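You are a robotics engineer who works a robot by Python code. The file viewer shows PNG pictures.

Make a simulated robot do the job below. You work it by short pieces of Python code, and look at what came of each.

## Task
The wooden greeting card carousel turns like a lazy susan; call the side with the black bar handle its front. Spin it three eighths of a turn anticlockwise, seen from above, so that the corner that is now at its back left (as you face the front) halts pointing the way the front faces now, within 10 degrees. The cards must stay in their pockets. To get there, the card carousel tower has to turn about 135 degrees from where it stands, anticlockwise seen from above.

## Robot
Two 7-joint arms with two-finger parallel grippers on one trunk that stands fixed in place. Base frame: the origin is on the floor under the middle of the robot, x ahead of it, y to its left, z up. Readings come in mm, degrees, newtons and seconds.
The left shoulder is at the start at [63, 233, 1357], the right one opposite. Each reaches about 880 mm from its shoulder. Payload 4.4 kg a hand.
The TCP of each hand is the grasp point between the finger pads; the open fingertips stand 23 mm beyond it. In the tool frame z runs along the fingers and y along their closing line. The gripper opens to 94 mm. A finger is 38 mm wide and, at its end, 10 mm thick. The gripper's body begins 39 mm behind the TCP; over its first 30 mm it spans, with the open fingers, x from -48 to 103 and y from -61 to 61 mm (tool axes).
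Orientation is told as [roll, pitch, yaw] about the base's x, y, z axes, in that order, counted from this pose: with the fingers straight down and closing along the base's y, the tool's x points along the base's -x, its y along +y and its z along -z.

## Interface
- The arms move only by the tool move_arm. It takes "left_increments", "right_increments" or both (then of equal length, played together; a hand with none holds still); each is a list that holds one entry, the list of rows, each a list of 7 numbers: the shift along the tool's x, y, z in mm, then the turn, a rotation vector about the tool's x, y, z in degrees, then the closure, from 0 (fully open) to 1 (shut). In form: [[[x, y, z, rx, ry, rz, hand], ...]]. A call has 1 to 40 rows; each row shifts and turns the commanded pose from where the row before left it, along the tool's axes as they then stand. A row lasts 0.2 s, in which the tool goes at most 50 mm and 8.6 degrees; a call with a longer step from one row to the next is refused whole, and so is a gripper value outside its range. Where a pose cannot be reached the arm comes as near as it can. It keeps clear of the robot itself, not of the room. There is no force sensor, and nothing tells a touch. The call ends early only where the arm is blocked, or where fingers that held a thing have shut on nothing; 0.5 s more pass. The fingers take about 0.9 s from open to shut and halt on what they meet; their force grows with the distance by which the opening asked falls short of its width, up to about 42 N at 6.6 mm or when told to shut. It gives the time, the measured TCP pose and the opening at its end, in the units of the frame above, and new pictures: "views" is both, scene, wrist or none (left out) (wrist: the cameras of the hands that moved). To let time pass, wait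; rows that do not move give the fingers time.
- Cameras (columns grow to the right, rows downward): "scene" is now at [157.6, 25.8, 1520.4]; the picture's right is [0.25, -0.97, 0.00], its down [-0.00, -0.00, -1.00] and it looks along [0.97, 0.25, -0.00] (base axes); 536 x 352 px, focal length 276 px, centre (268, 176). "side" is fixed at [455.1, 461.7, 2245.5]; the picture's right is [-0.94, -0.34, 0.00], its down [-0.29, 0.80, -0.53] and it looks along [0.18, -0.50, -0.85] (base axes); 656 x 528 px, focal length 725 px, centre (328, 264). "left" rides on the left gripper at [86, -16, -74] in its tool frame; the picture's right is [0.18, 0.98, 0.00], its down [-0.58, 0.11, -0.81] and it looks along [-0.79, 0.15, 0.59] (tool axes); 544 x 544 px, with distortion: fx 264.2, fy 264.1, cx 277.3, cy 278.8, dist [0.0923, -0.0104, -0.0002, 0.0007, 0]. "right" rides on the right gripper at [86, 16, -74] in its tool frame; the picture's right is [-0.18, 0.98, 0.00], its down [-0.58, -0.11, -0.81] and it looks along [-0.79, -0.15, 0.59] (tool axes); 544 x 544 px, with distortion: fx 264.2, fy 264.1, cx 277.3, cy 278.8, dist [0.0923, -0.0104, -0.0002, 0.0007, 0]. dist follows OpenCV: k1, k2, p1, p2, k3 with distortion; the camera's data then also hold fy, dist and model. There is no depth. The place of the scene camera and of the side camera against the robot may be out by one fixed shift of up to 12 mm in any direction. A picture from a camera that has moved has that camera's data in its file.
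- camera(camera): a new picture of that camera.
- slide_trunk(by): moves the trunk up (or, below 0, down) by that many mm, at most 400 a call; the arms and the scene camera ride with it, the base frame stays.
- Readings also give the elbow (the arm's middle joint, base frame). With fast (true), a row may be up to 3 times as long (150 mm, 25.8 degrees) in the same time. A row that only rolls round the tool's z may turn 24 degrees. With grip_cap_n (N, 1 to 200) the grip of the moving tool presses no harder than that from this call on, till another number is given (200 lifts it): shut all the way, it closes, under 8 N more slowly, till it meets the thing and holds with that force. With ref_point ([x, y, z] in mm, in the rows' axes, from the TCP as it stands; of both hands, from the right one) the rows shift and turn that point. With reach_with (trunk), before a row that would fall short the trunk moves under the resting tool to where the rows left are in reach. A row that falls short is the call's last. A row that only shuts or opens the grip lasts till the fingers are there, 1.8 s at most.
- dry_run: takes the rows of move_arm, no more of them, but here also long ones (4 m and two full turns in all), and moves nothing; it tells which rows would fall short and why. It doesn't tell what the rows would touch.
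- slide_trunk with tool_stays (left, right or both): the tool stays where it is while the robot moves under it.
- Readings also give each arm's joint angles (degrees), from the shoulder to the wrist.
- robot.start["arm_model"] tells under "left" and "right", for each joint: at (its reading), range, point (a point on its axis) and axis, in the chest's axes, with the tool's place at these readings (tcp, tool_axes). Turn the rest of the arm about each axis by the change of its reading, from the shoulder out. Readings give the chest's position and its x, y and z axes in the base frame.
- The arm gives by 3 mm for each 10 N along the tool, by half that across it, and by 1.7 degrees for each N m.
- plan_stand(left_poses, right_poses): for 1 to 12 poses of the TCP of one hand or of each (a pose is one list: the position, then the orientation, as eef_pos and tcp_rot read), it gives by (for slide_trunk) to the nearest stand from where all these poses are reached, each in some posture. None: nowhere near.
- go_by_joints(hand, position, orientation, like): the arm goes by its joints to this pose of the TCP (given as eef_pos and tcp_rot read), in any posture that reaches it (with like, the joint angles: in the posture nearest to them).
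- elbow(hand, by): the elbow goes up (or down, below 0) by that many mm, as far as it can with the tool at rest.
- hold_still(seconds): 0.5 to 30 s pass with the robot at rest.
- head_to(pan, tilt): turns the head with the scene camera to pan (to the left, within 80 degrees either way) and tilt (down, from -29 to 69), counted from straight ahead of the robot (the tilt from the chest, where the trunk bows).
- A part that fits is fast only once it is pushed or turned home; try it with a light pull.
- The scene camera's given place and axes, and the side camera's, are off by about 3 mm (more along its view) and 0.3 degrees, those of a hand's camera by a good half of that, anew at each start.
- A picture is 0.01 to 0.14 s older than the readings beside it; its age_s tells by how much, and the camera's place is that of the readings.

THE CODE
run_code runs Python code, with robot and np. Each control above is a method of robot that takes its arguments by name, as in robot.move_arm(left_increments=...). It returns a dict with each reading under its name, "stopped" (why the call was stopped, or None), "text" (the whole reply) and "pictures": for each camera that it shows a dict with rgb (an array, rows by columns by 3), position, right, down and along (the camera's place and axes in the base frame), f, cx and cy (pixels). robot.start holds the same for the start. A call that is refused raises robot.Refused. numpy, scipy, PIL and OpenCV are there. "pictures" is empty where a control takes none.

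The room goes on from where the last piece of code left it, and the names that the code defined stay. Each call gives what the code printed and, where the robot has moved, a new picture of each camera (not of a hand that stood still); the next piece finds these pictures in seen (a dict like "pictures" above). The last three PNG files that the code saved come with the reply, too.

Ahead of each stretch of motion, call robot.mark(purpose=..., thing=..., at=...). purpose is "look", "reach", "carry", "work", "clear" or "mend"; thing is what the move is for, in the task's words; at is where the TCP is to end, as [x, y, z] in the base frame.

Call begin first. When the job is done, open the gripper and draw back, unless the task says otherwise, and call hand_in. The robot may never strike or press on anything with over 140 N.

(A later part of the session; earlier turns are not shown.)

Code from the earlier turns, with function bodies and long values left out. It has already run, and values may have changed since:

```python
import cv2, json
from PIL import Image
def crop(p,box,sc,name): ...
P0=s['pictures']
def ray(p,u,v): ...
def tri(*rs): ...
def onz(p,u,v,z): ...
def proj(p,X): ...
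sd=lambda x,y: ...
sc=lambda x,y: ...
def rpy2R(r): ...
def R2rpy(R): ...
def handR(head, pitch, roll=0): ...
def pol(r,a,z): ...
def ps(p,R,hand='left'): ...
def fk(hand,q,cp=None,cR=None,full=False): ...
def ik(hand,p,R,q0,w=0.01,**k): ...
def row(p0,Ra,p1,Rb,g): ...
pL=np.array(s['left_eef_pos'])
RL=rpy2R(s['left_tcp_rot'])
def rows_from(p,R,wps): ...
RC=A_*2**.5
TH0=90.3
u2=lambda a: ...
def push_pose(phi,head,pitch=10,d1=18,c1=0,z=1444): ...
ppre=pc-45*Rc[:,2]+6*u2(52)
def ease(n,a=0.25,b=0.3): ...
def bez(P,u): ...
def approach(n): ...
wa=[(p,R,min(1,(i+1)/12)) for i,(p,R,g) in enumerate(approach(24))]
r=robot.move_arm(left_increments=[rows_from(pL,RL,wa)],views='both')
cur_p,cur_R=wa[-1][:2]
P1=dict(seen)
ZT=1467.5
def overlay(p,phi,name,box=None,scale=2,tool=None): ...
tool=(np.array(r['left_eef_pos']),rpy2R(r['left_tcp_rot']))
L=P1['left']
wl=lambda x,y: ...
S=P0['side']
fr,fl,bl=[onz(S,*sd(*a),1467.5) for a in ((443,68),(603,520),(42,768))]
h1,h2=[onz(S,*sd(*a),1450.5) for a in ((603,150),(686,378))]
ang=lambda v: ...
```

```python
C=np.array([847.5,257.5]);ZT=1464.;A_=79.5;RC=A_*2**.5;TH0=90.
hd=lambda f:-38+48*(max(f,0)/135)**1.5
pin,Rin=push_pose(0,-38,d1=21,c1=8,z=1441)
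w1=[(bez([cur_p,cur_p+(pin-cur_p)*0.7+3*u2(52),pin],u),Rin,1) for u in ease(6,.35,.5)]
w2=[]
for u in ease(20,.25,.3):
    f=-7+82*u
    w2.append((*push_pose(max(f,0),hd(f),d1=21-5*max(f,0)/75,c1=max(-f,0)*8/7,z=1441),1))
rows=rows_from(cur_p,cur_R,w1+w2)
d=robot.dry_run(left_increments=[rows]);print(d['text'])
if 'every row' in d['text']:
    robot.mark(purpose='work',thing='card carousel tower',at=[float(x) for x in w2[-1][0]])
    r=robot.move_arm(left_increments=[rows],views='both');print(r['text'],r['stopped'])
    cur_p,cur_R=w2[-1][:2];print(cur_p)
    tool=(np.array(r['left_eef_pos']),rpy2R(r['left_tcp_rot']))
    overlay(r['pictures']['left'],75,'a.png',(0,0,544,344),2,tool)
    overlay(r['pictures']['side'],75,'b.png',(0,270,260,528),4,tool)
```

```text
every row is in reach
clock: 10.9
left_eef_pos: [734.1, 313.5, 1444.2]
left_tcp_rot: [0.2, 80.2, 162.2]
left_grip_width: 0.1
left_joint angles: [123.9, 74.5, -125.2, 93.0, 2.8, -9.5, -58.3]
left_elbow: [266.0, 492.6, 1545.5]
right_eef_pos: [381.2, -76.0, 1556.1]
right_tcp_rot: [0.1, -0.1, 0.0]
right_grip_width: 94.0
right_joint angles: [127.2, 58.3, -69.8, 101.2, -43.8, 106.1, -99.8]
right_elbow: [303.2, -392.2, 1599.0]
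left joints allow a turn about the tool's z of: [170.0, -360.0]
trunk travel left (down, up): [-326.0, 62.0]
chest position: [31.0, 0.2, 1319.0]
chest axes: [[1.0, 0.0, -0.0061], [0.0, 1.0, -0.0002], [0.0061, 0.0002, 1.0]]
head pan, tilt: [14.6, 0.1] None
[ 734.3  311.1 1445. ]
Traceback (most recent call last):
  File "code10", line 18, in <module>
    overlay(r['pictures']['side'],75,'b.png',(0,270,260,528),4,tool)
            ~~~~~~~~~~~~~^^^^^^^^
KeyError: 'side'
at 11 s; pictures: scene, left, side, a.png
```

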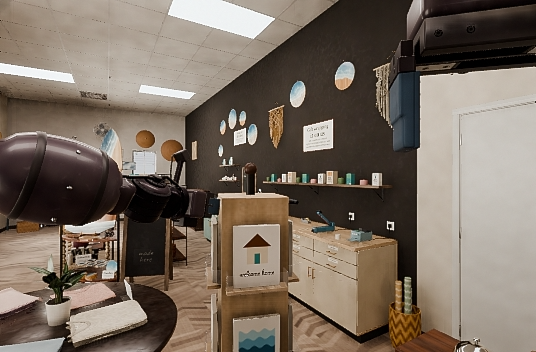

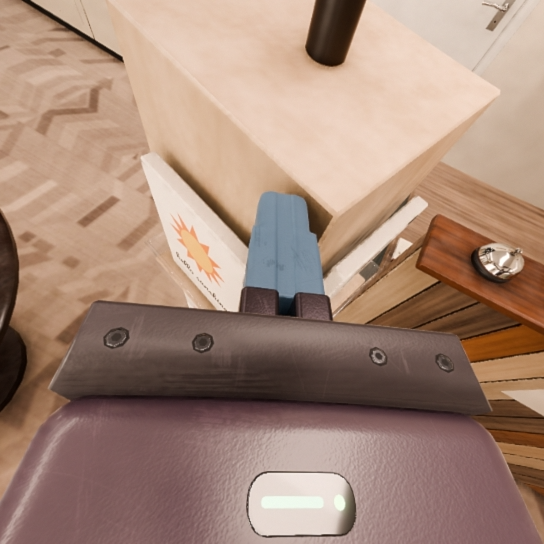

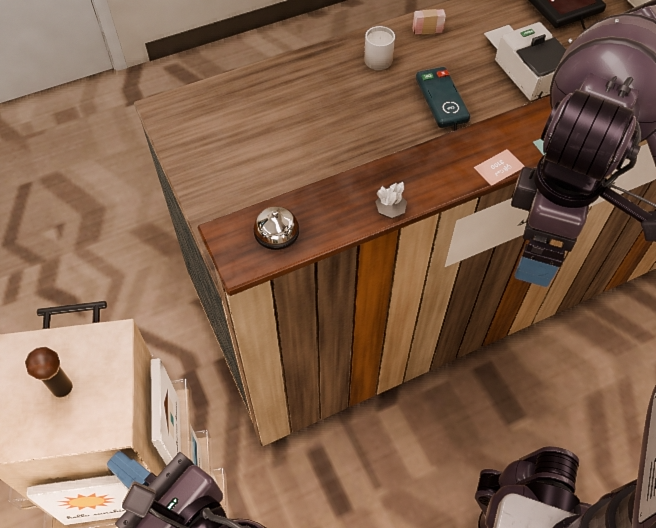

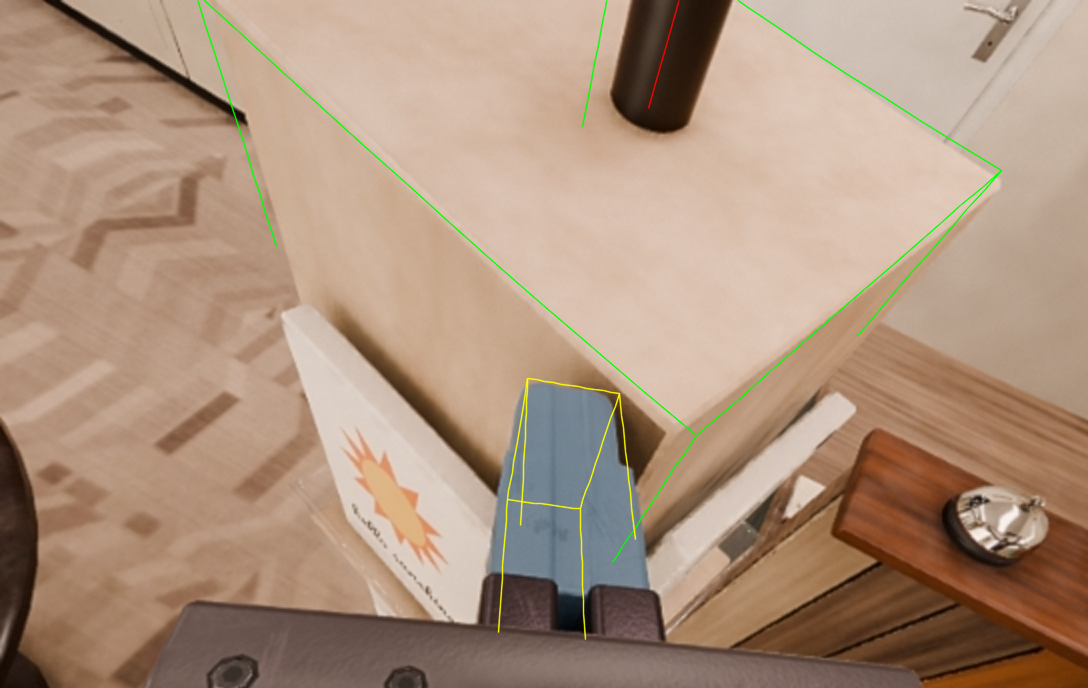

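```python
P2=dict(seen)
crop(P2['side'],(0,290,260,528),4,'b.png')
crop(P2['left'],(220,140,400,300),5,'c.png')
S=P2['side']
a,b=onz(S,39,312.5,1450.5),onz(S,106,304.5,1450.5);print('handle',ang(b-a),np.linalg.norm(b-a))
a,b=onz(S,0,335,1467.5),onz(S,133,320,1467.5);print('front edge',ang(b-a),b)
L=P2['left']
k=onz(L,334,215,ZT);f=onz(L,500,92,ZT);e=onz(L,107,0,ZT)
print(k,f,e,ang(k-f),ang(e-k),np.linalg.norm(k-f),onz(L,326,52,ZT))
```

```text
handle -152.2 82.25764825042396
front edge -152.7 [ 816.6  155.5 1467.5]
[ 741.  292. 1464.] [ 811.9  154.  1464. ] [ 874.7  362.4 1464. ] 117.2 27.8 155.12384511863664 [ 849.6  255.5 1464. ]
at 11 s; pictures: b.png, c.png
```

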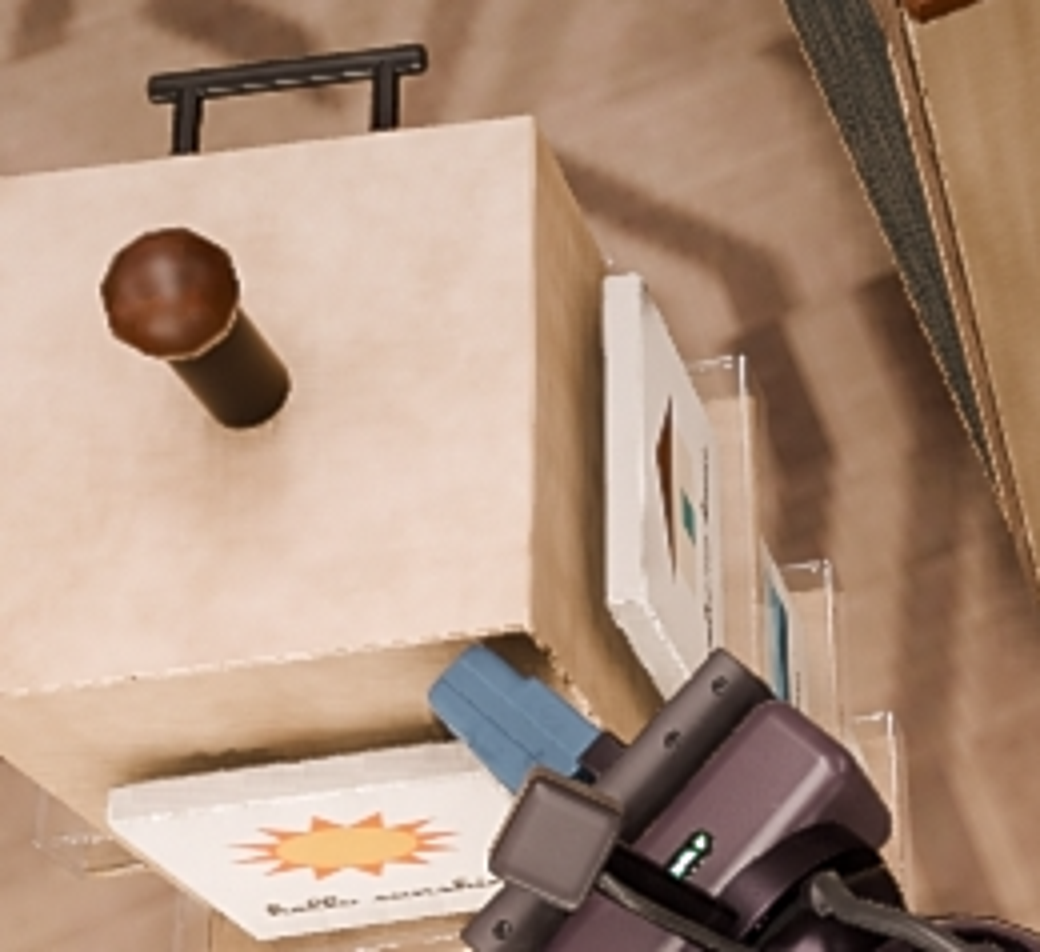

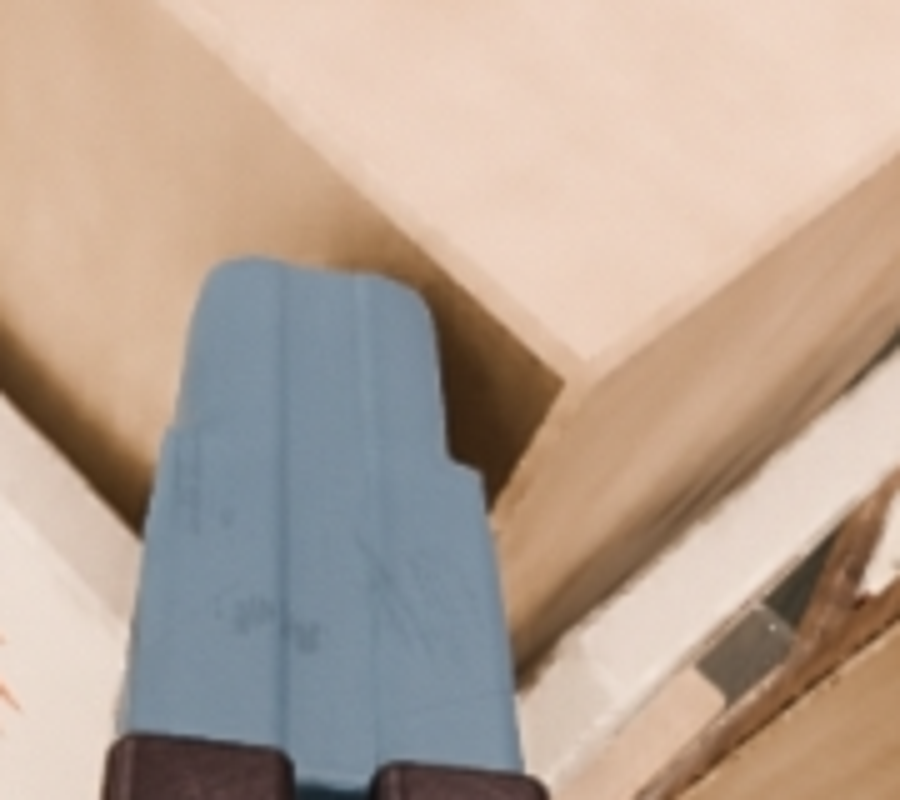

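```python
w3=[]
for u in ease(17,.22,.35):
    f=75+62.5*u
    w3.append((*push_pose(f,hd(f),d1=16-3*u,z=1441),1))
rows=rows_from(cur_p,cur_R,w3)
d=robot.dry_run(left_increments=[rows]);print(d['text'])
if 'every row' in d['text']:
    robot.mark(purpose='work',thing='card carousel tower',at=[float(x) for x in w3[-1][0]])
    r=robot.move_arm(left_increments=[rows]);print(r['text'],r['stopped'])
    cur_p,cur_R=w3[-1][:2];print(cur_p)
    tool=(np.array(r['left_eef_pos']),rpy2R(r['left_tcp_rot']))
    S=robot.camera(camera='side')['pictures']['side'];crop(S,(0,290,260,528),4,'b.png')
```

```text
every row is in reach
clock: 14.6
left_eef_pos: [745.0, 190.7, 1445.2]
left_tcp_rot: [-1.3, 79.9, -170.1]
left_grip_width: 0.1
left_joint angles: [127.3, 53.3, -122.3, 93.7, 38.2, -53.5, -71.0]
left_elbow: [334.5, 370.7, 1581.2]
right_eef_pos: [381.1, -76.5, 1556.1]
right_tcp_rot: [0.1, -0.1, 0.0]
right_grip_width: 94.0
right_joint angles: [127.2, 58.2, -69.8, 101.2, -43.8, 106.2, -99.8]
right_elbow: [304.5, -392.0, 1598.7]
left joints allow a turn about the tool's z of: [120.0, -340.0]
trunk travel left (down, up): [-326.0, 62.0]
chest position: [31.0, -0.3, 1318.6]
chest axes: [[1.0, 0.0, -0.0062], [0.0, 1.0, 0.0001], [0.0062, -0.0001, 1.0]]
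head pan, tilt: [14.6, 0.1] None
[ 746.8  192.9 1445. ]
at 15 s; pictures: scene, left, side, b.png
```

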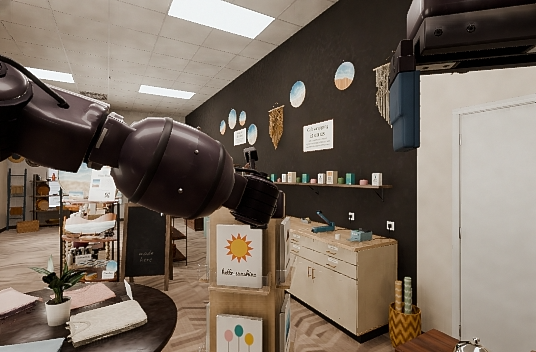

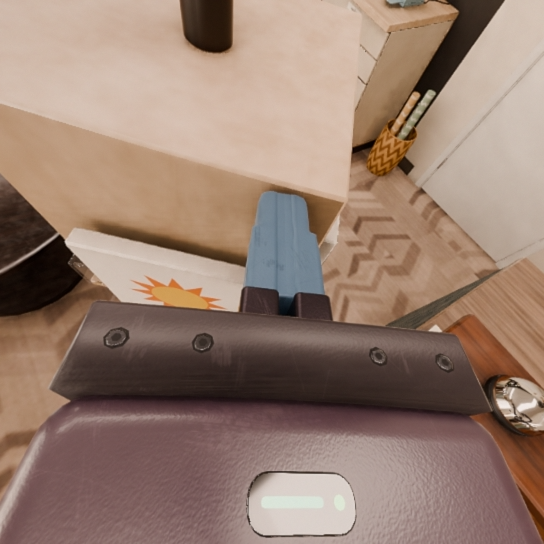

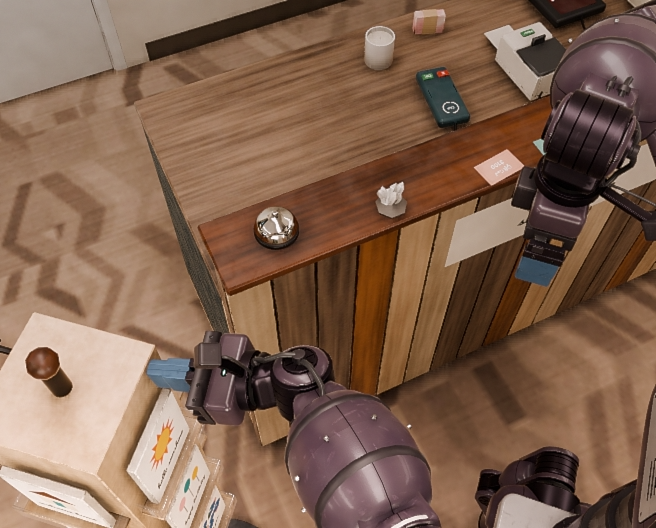

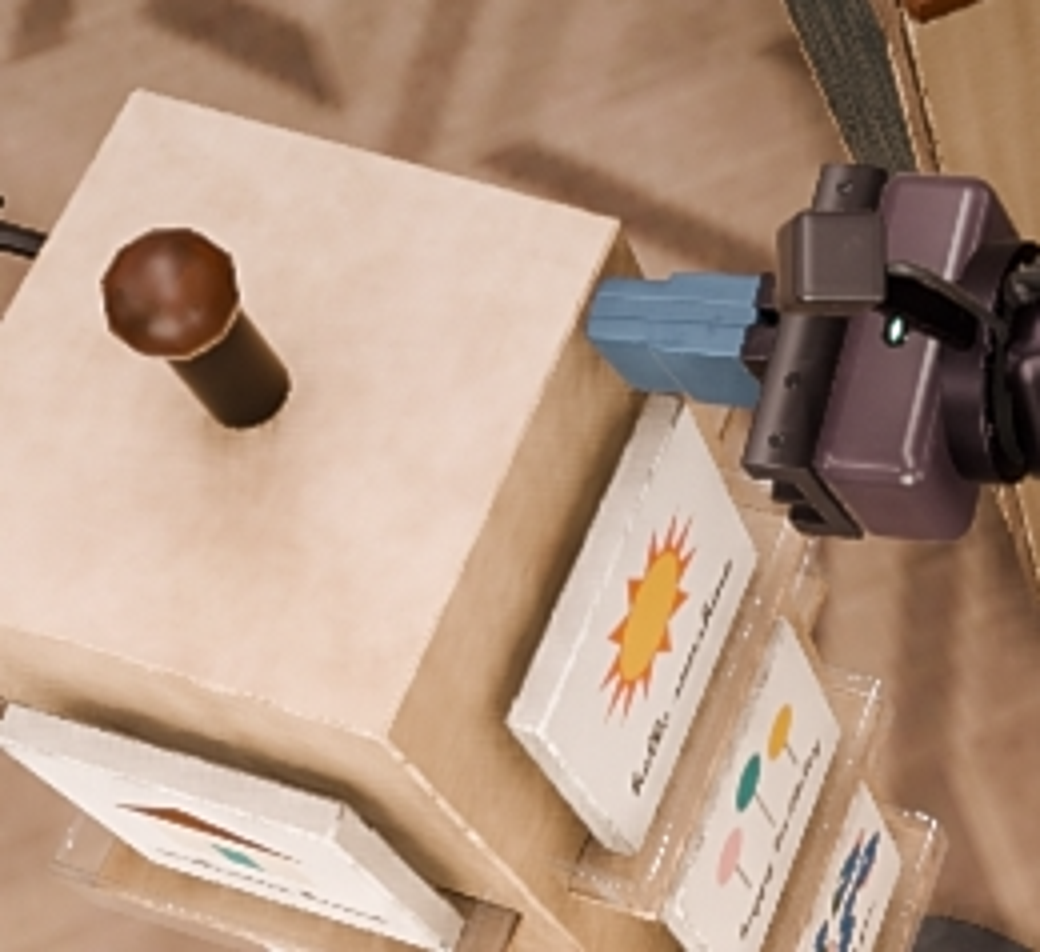

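```python
fl,bl,br=[onz(S,*sd(*a),1467.5) for a in ((137,89),(620,220),(386,740))]
print(fl,bl,br,'turn from left edge',(ang(bl-fl)-45)%360,'from back edge',(ang(br-bl)+45)%360,'corner dir',ang(bl-(fl+br)/2)%360)
L=seen['left']
k=onz(L,347,199,ZT);f=onz(L,362,13,ZT);e=onz(L,0,101,ZT)
print((ang(k-f)-45)%360,(ang(e-k)+45)%360)
pe=cur_p+np.array([-135,15,25])
w4=[(bez([cur_p,cur_p+[-70,0,5],pe],u),cur_R,g) for u,g in zip(ease(10,.4,.4),[1,1,1,.85,.65,.45,.25,0,0,0])]
rows=rows_from(cur_p,cur_R,w4)
print(robot.dry_run(left_increments=[rows])['text'])
```

```text
[ 934.7  186.9 1467.5] [ 776.2  176.4 1467.5] [ 764.4  335.8 1467.5] turn from left edge 138.8 from back edge 139.2 corner dir 229.2
138.4 138.7
every row is in reach
at 15 s; pictures: scene, side
```

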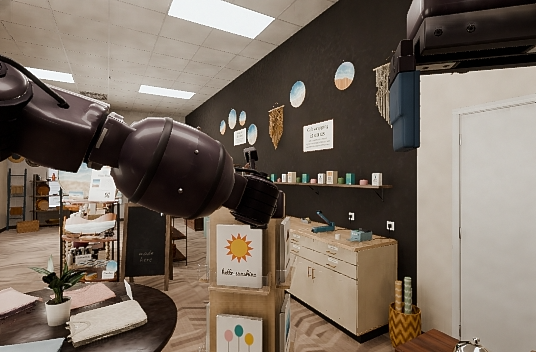

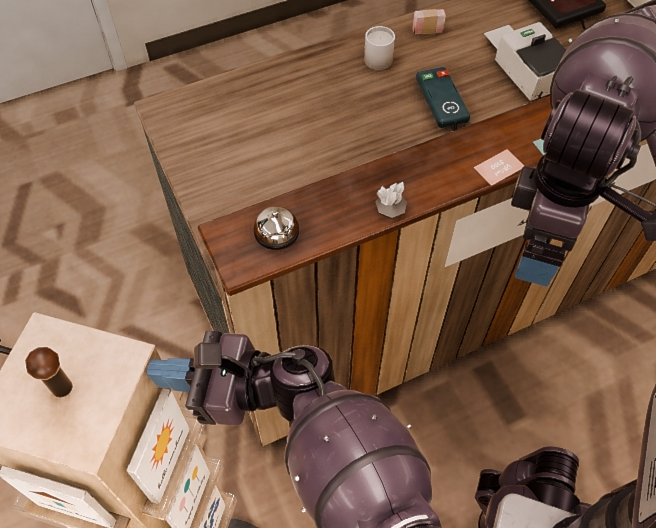

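```python
robot.mark(purpose='clear',thing='card carousel tower',at=[float(x) for x in pe])
r=robot.move_arm(left_increments=[rows]);print(r['left_eef_pos'],r['left_grip_width'],r['stopped'])
S2=robot.camera(camera='side')['pictures']['side'];crop(S2,(0,290,260,528),4,'b.png')
Rr=robot.camera(camera='right')['pictures']['right'];crop(Rr,(272,0,544,330),3,'c.png')
```

```text
[613.5, 209.0, 1469.5] 93.8 None
at 17 s; pictures: scene, left, side, b.png, c.png
```

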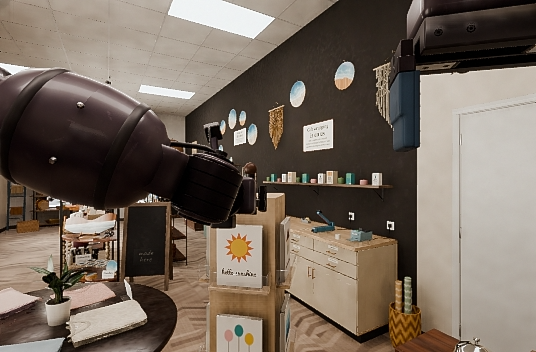

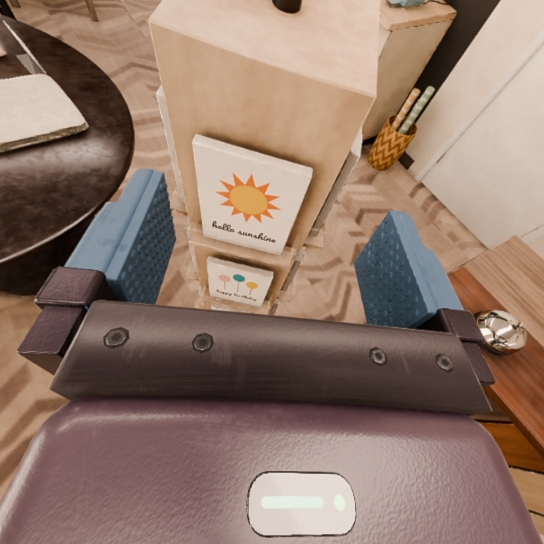

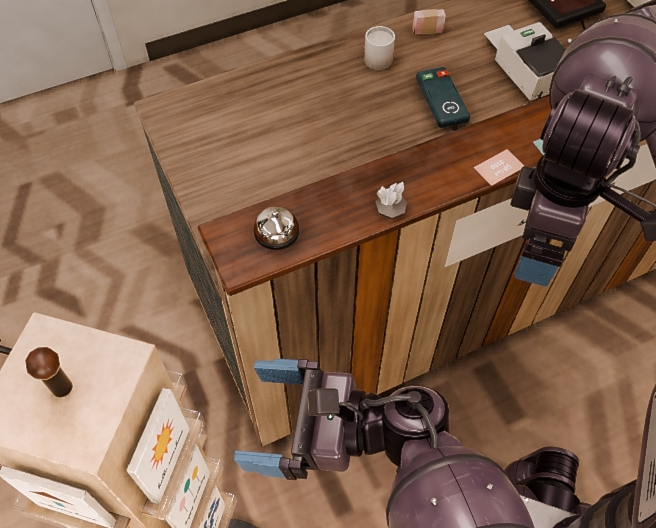

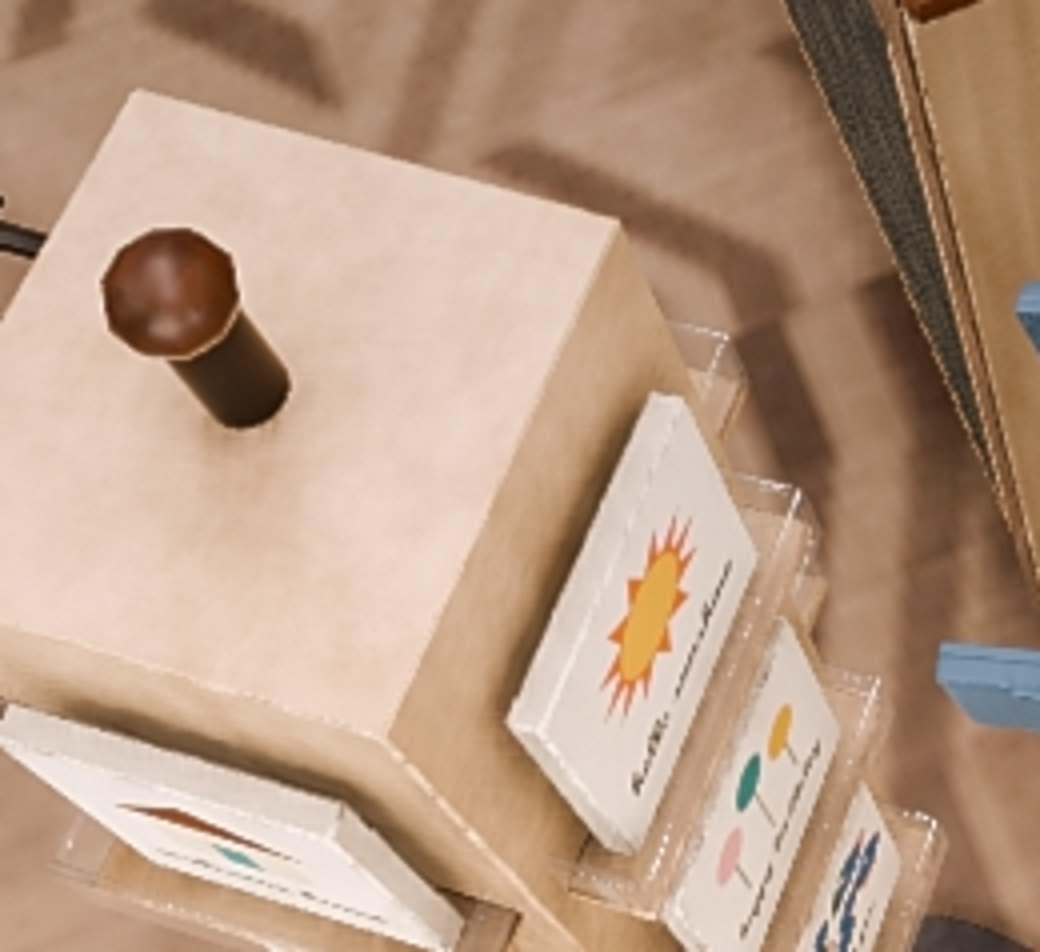

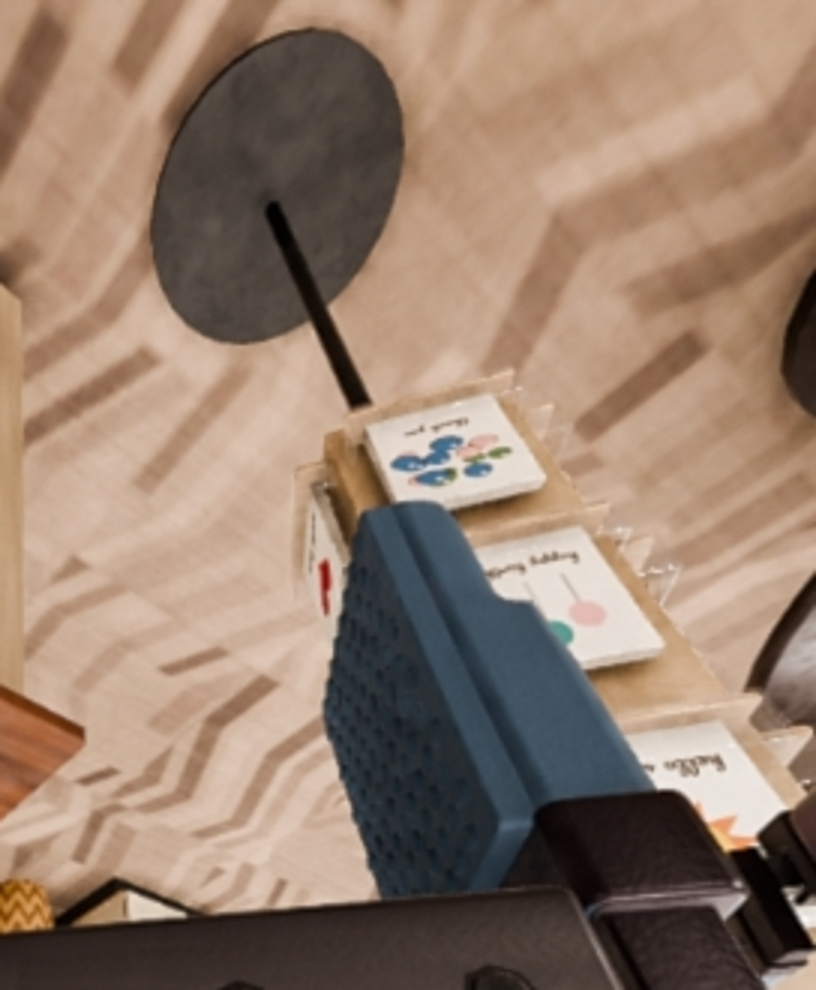

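Request:
hand_in()

```text
Handed in.
```

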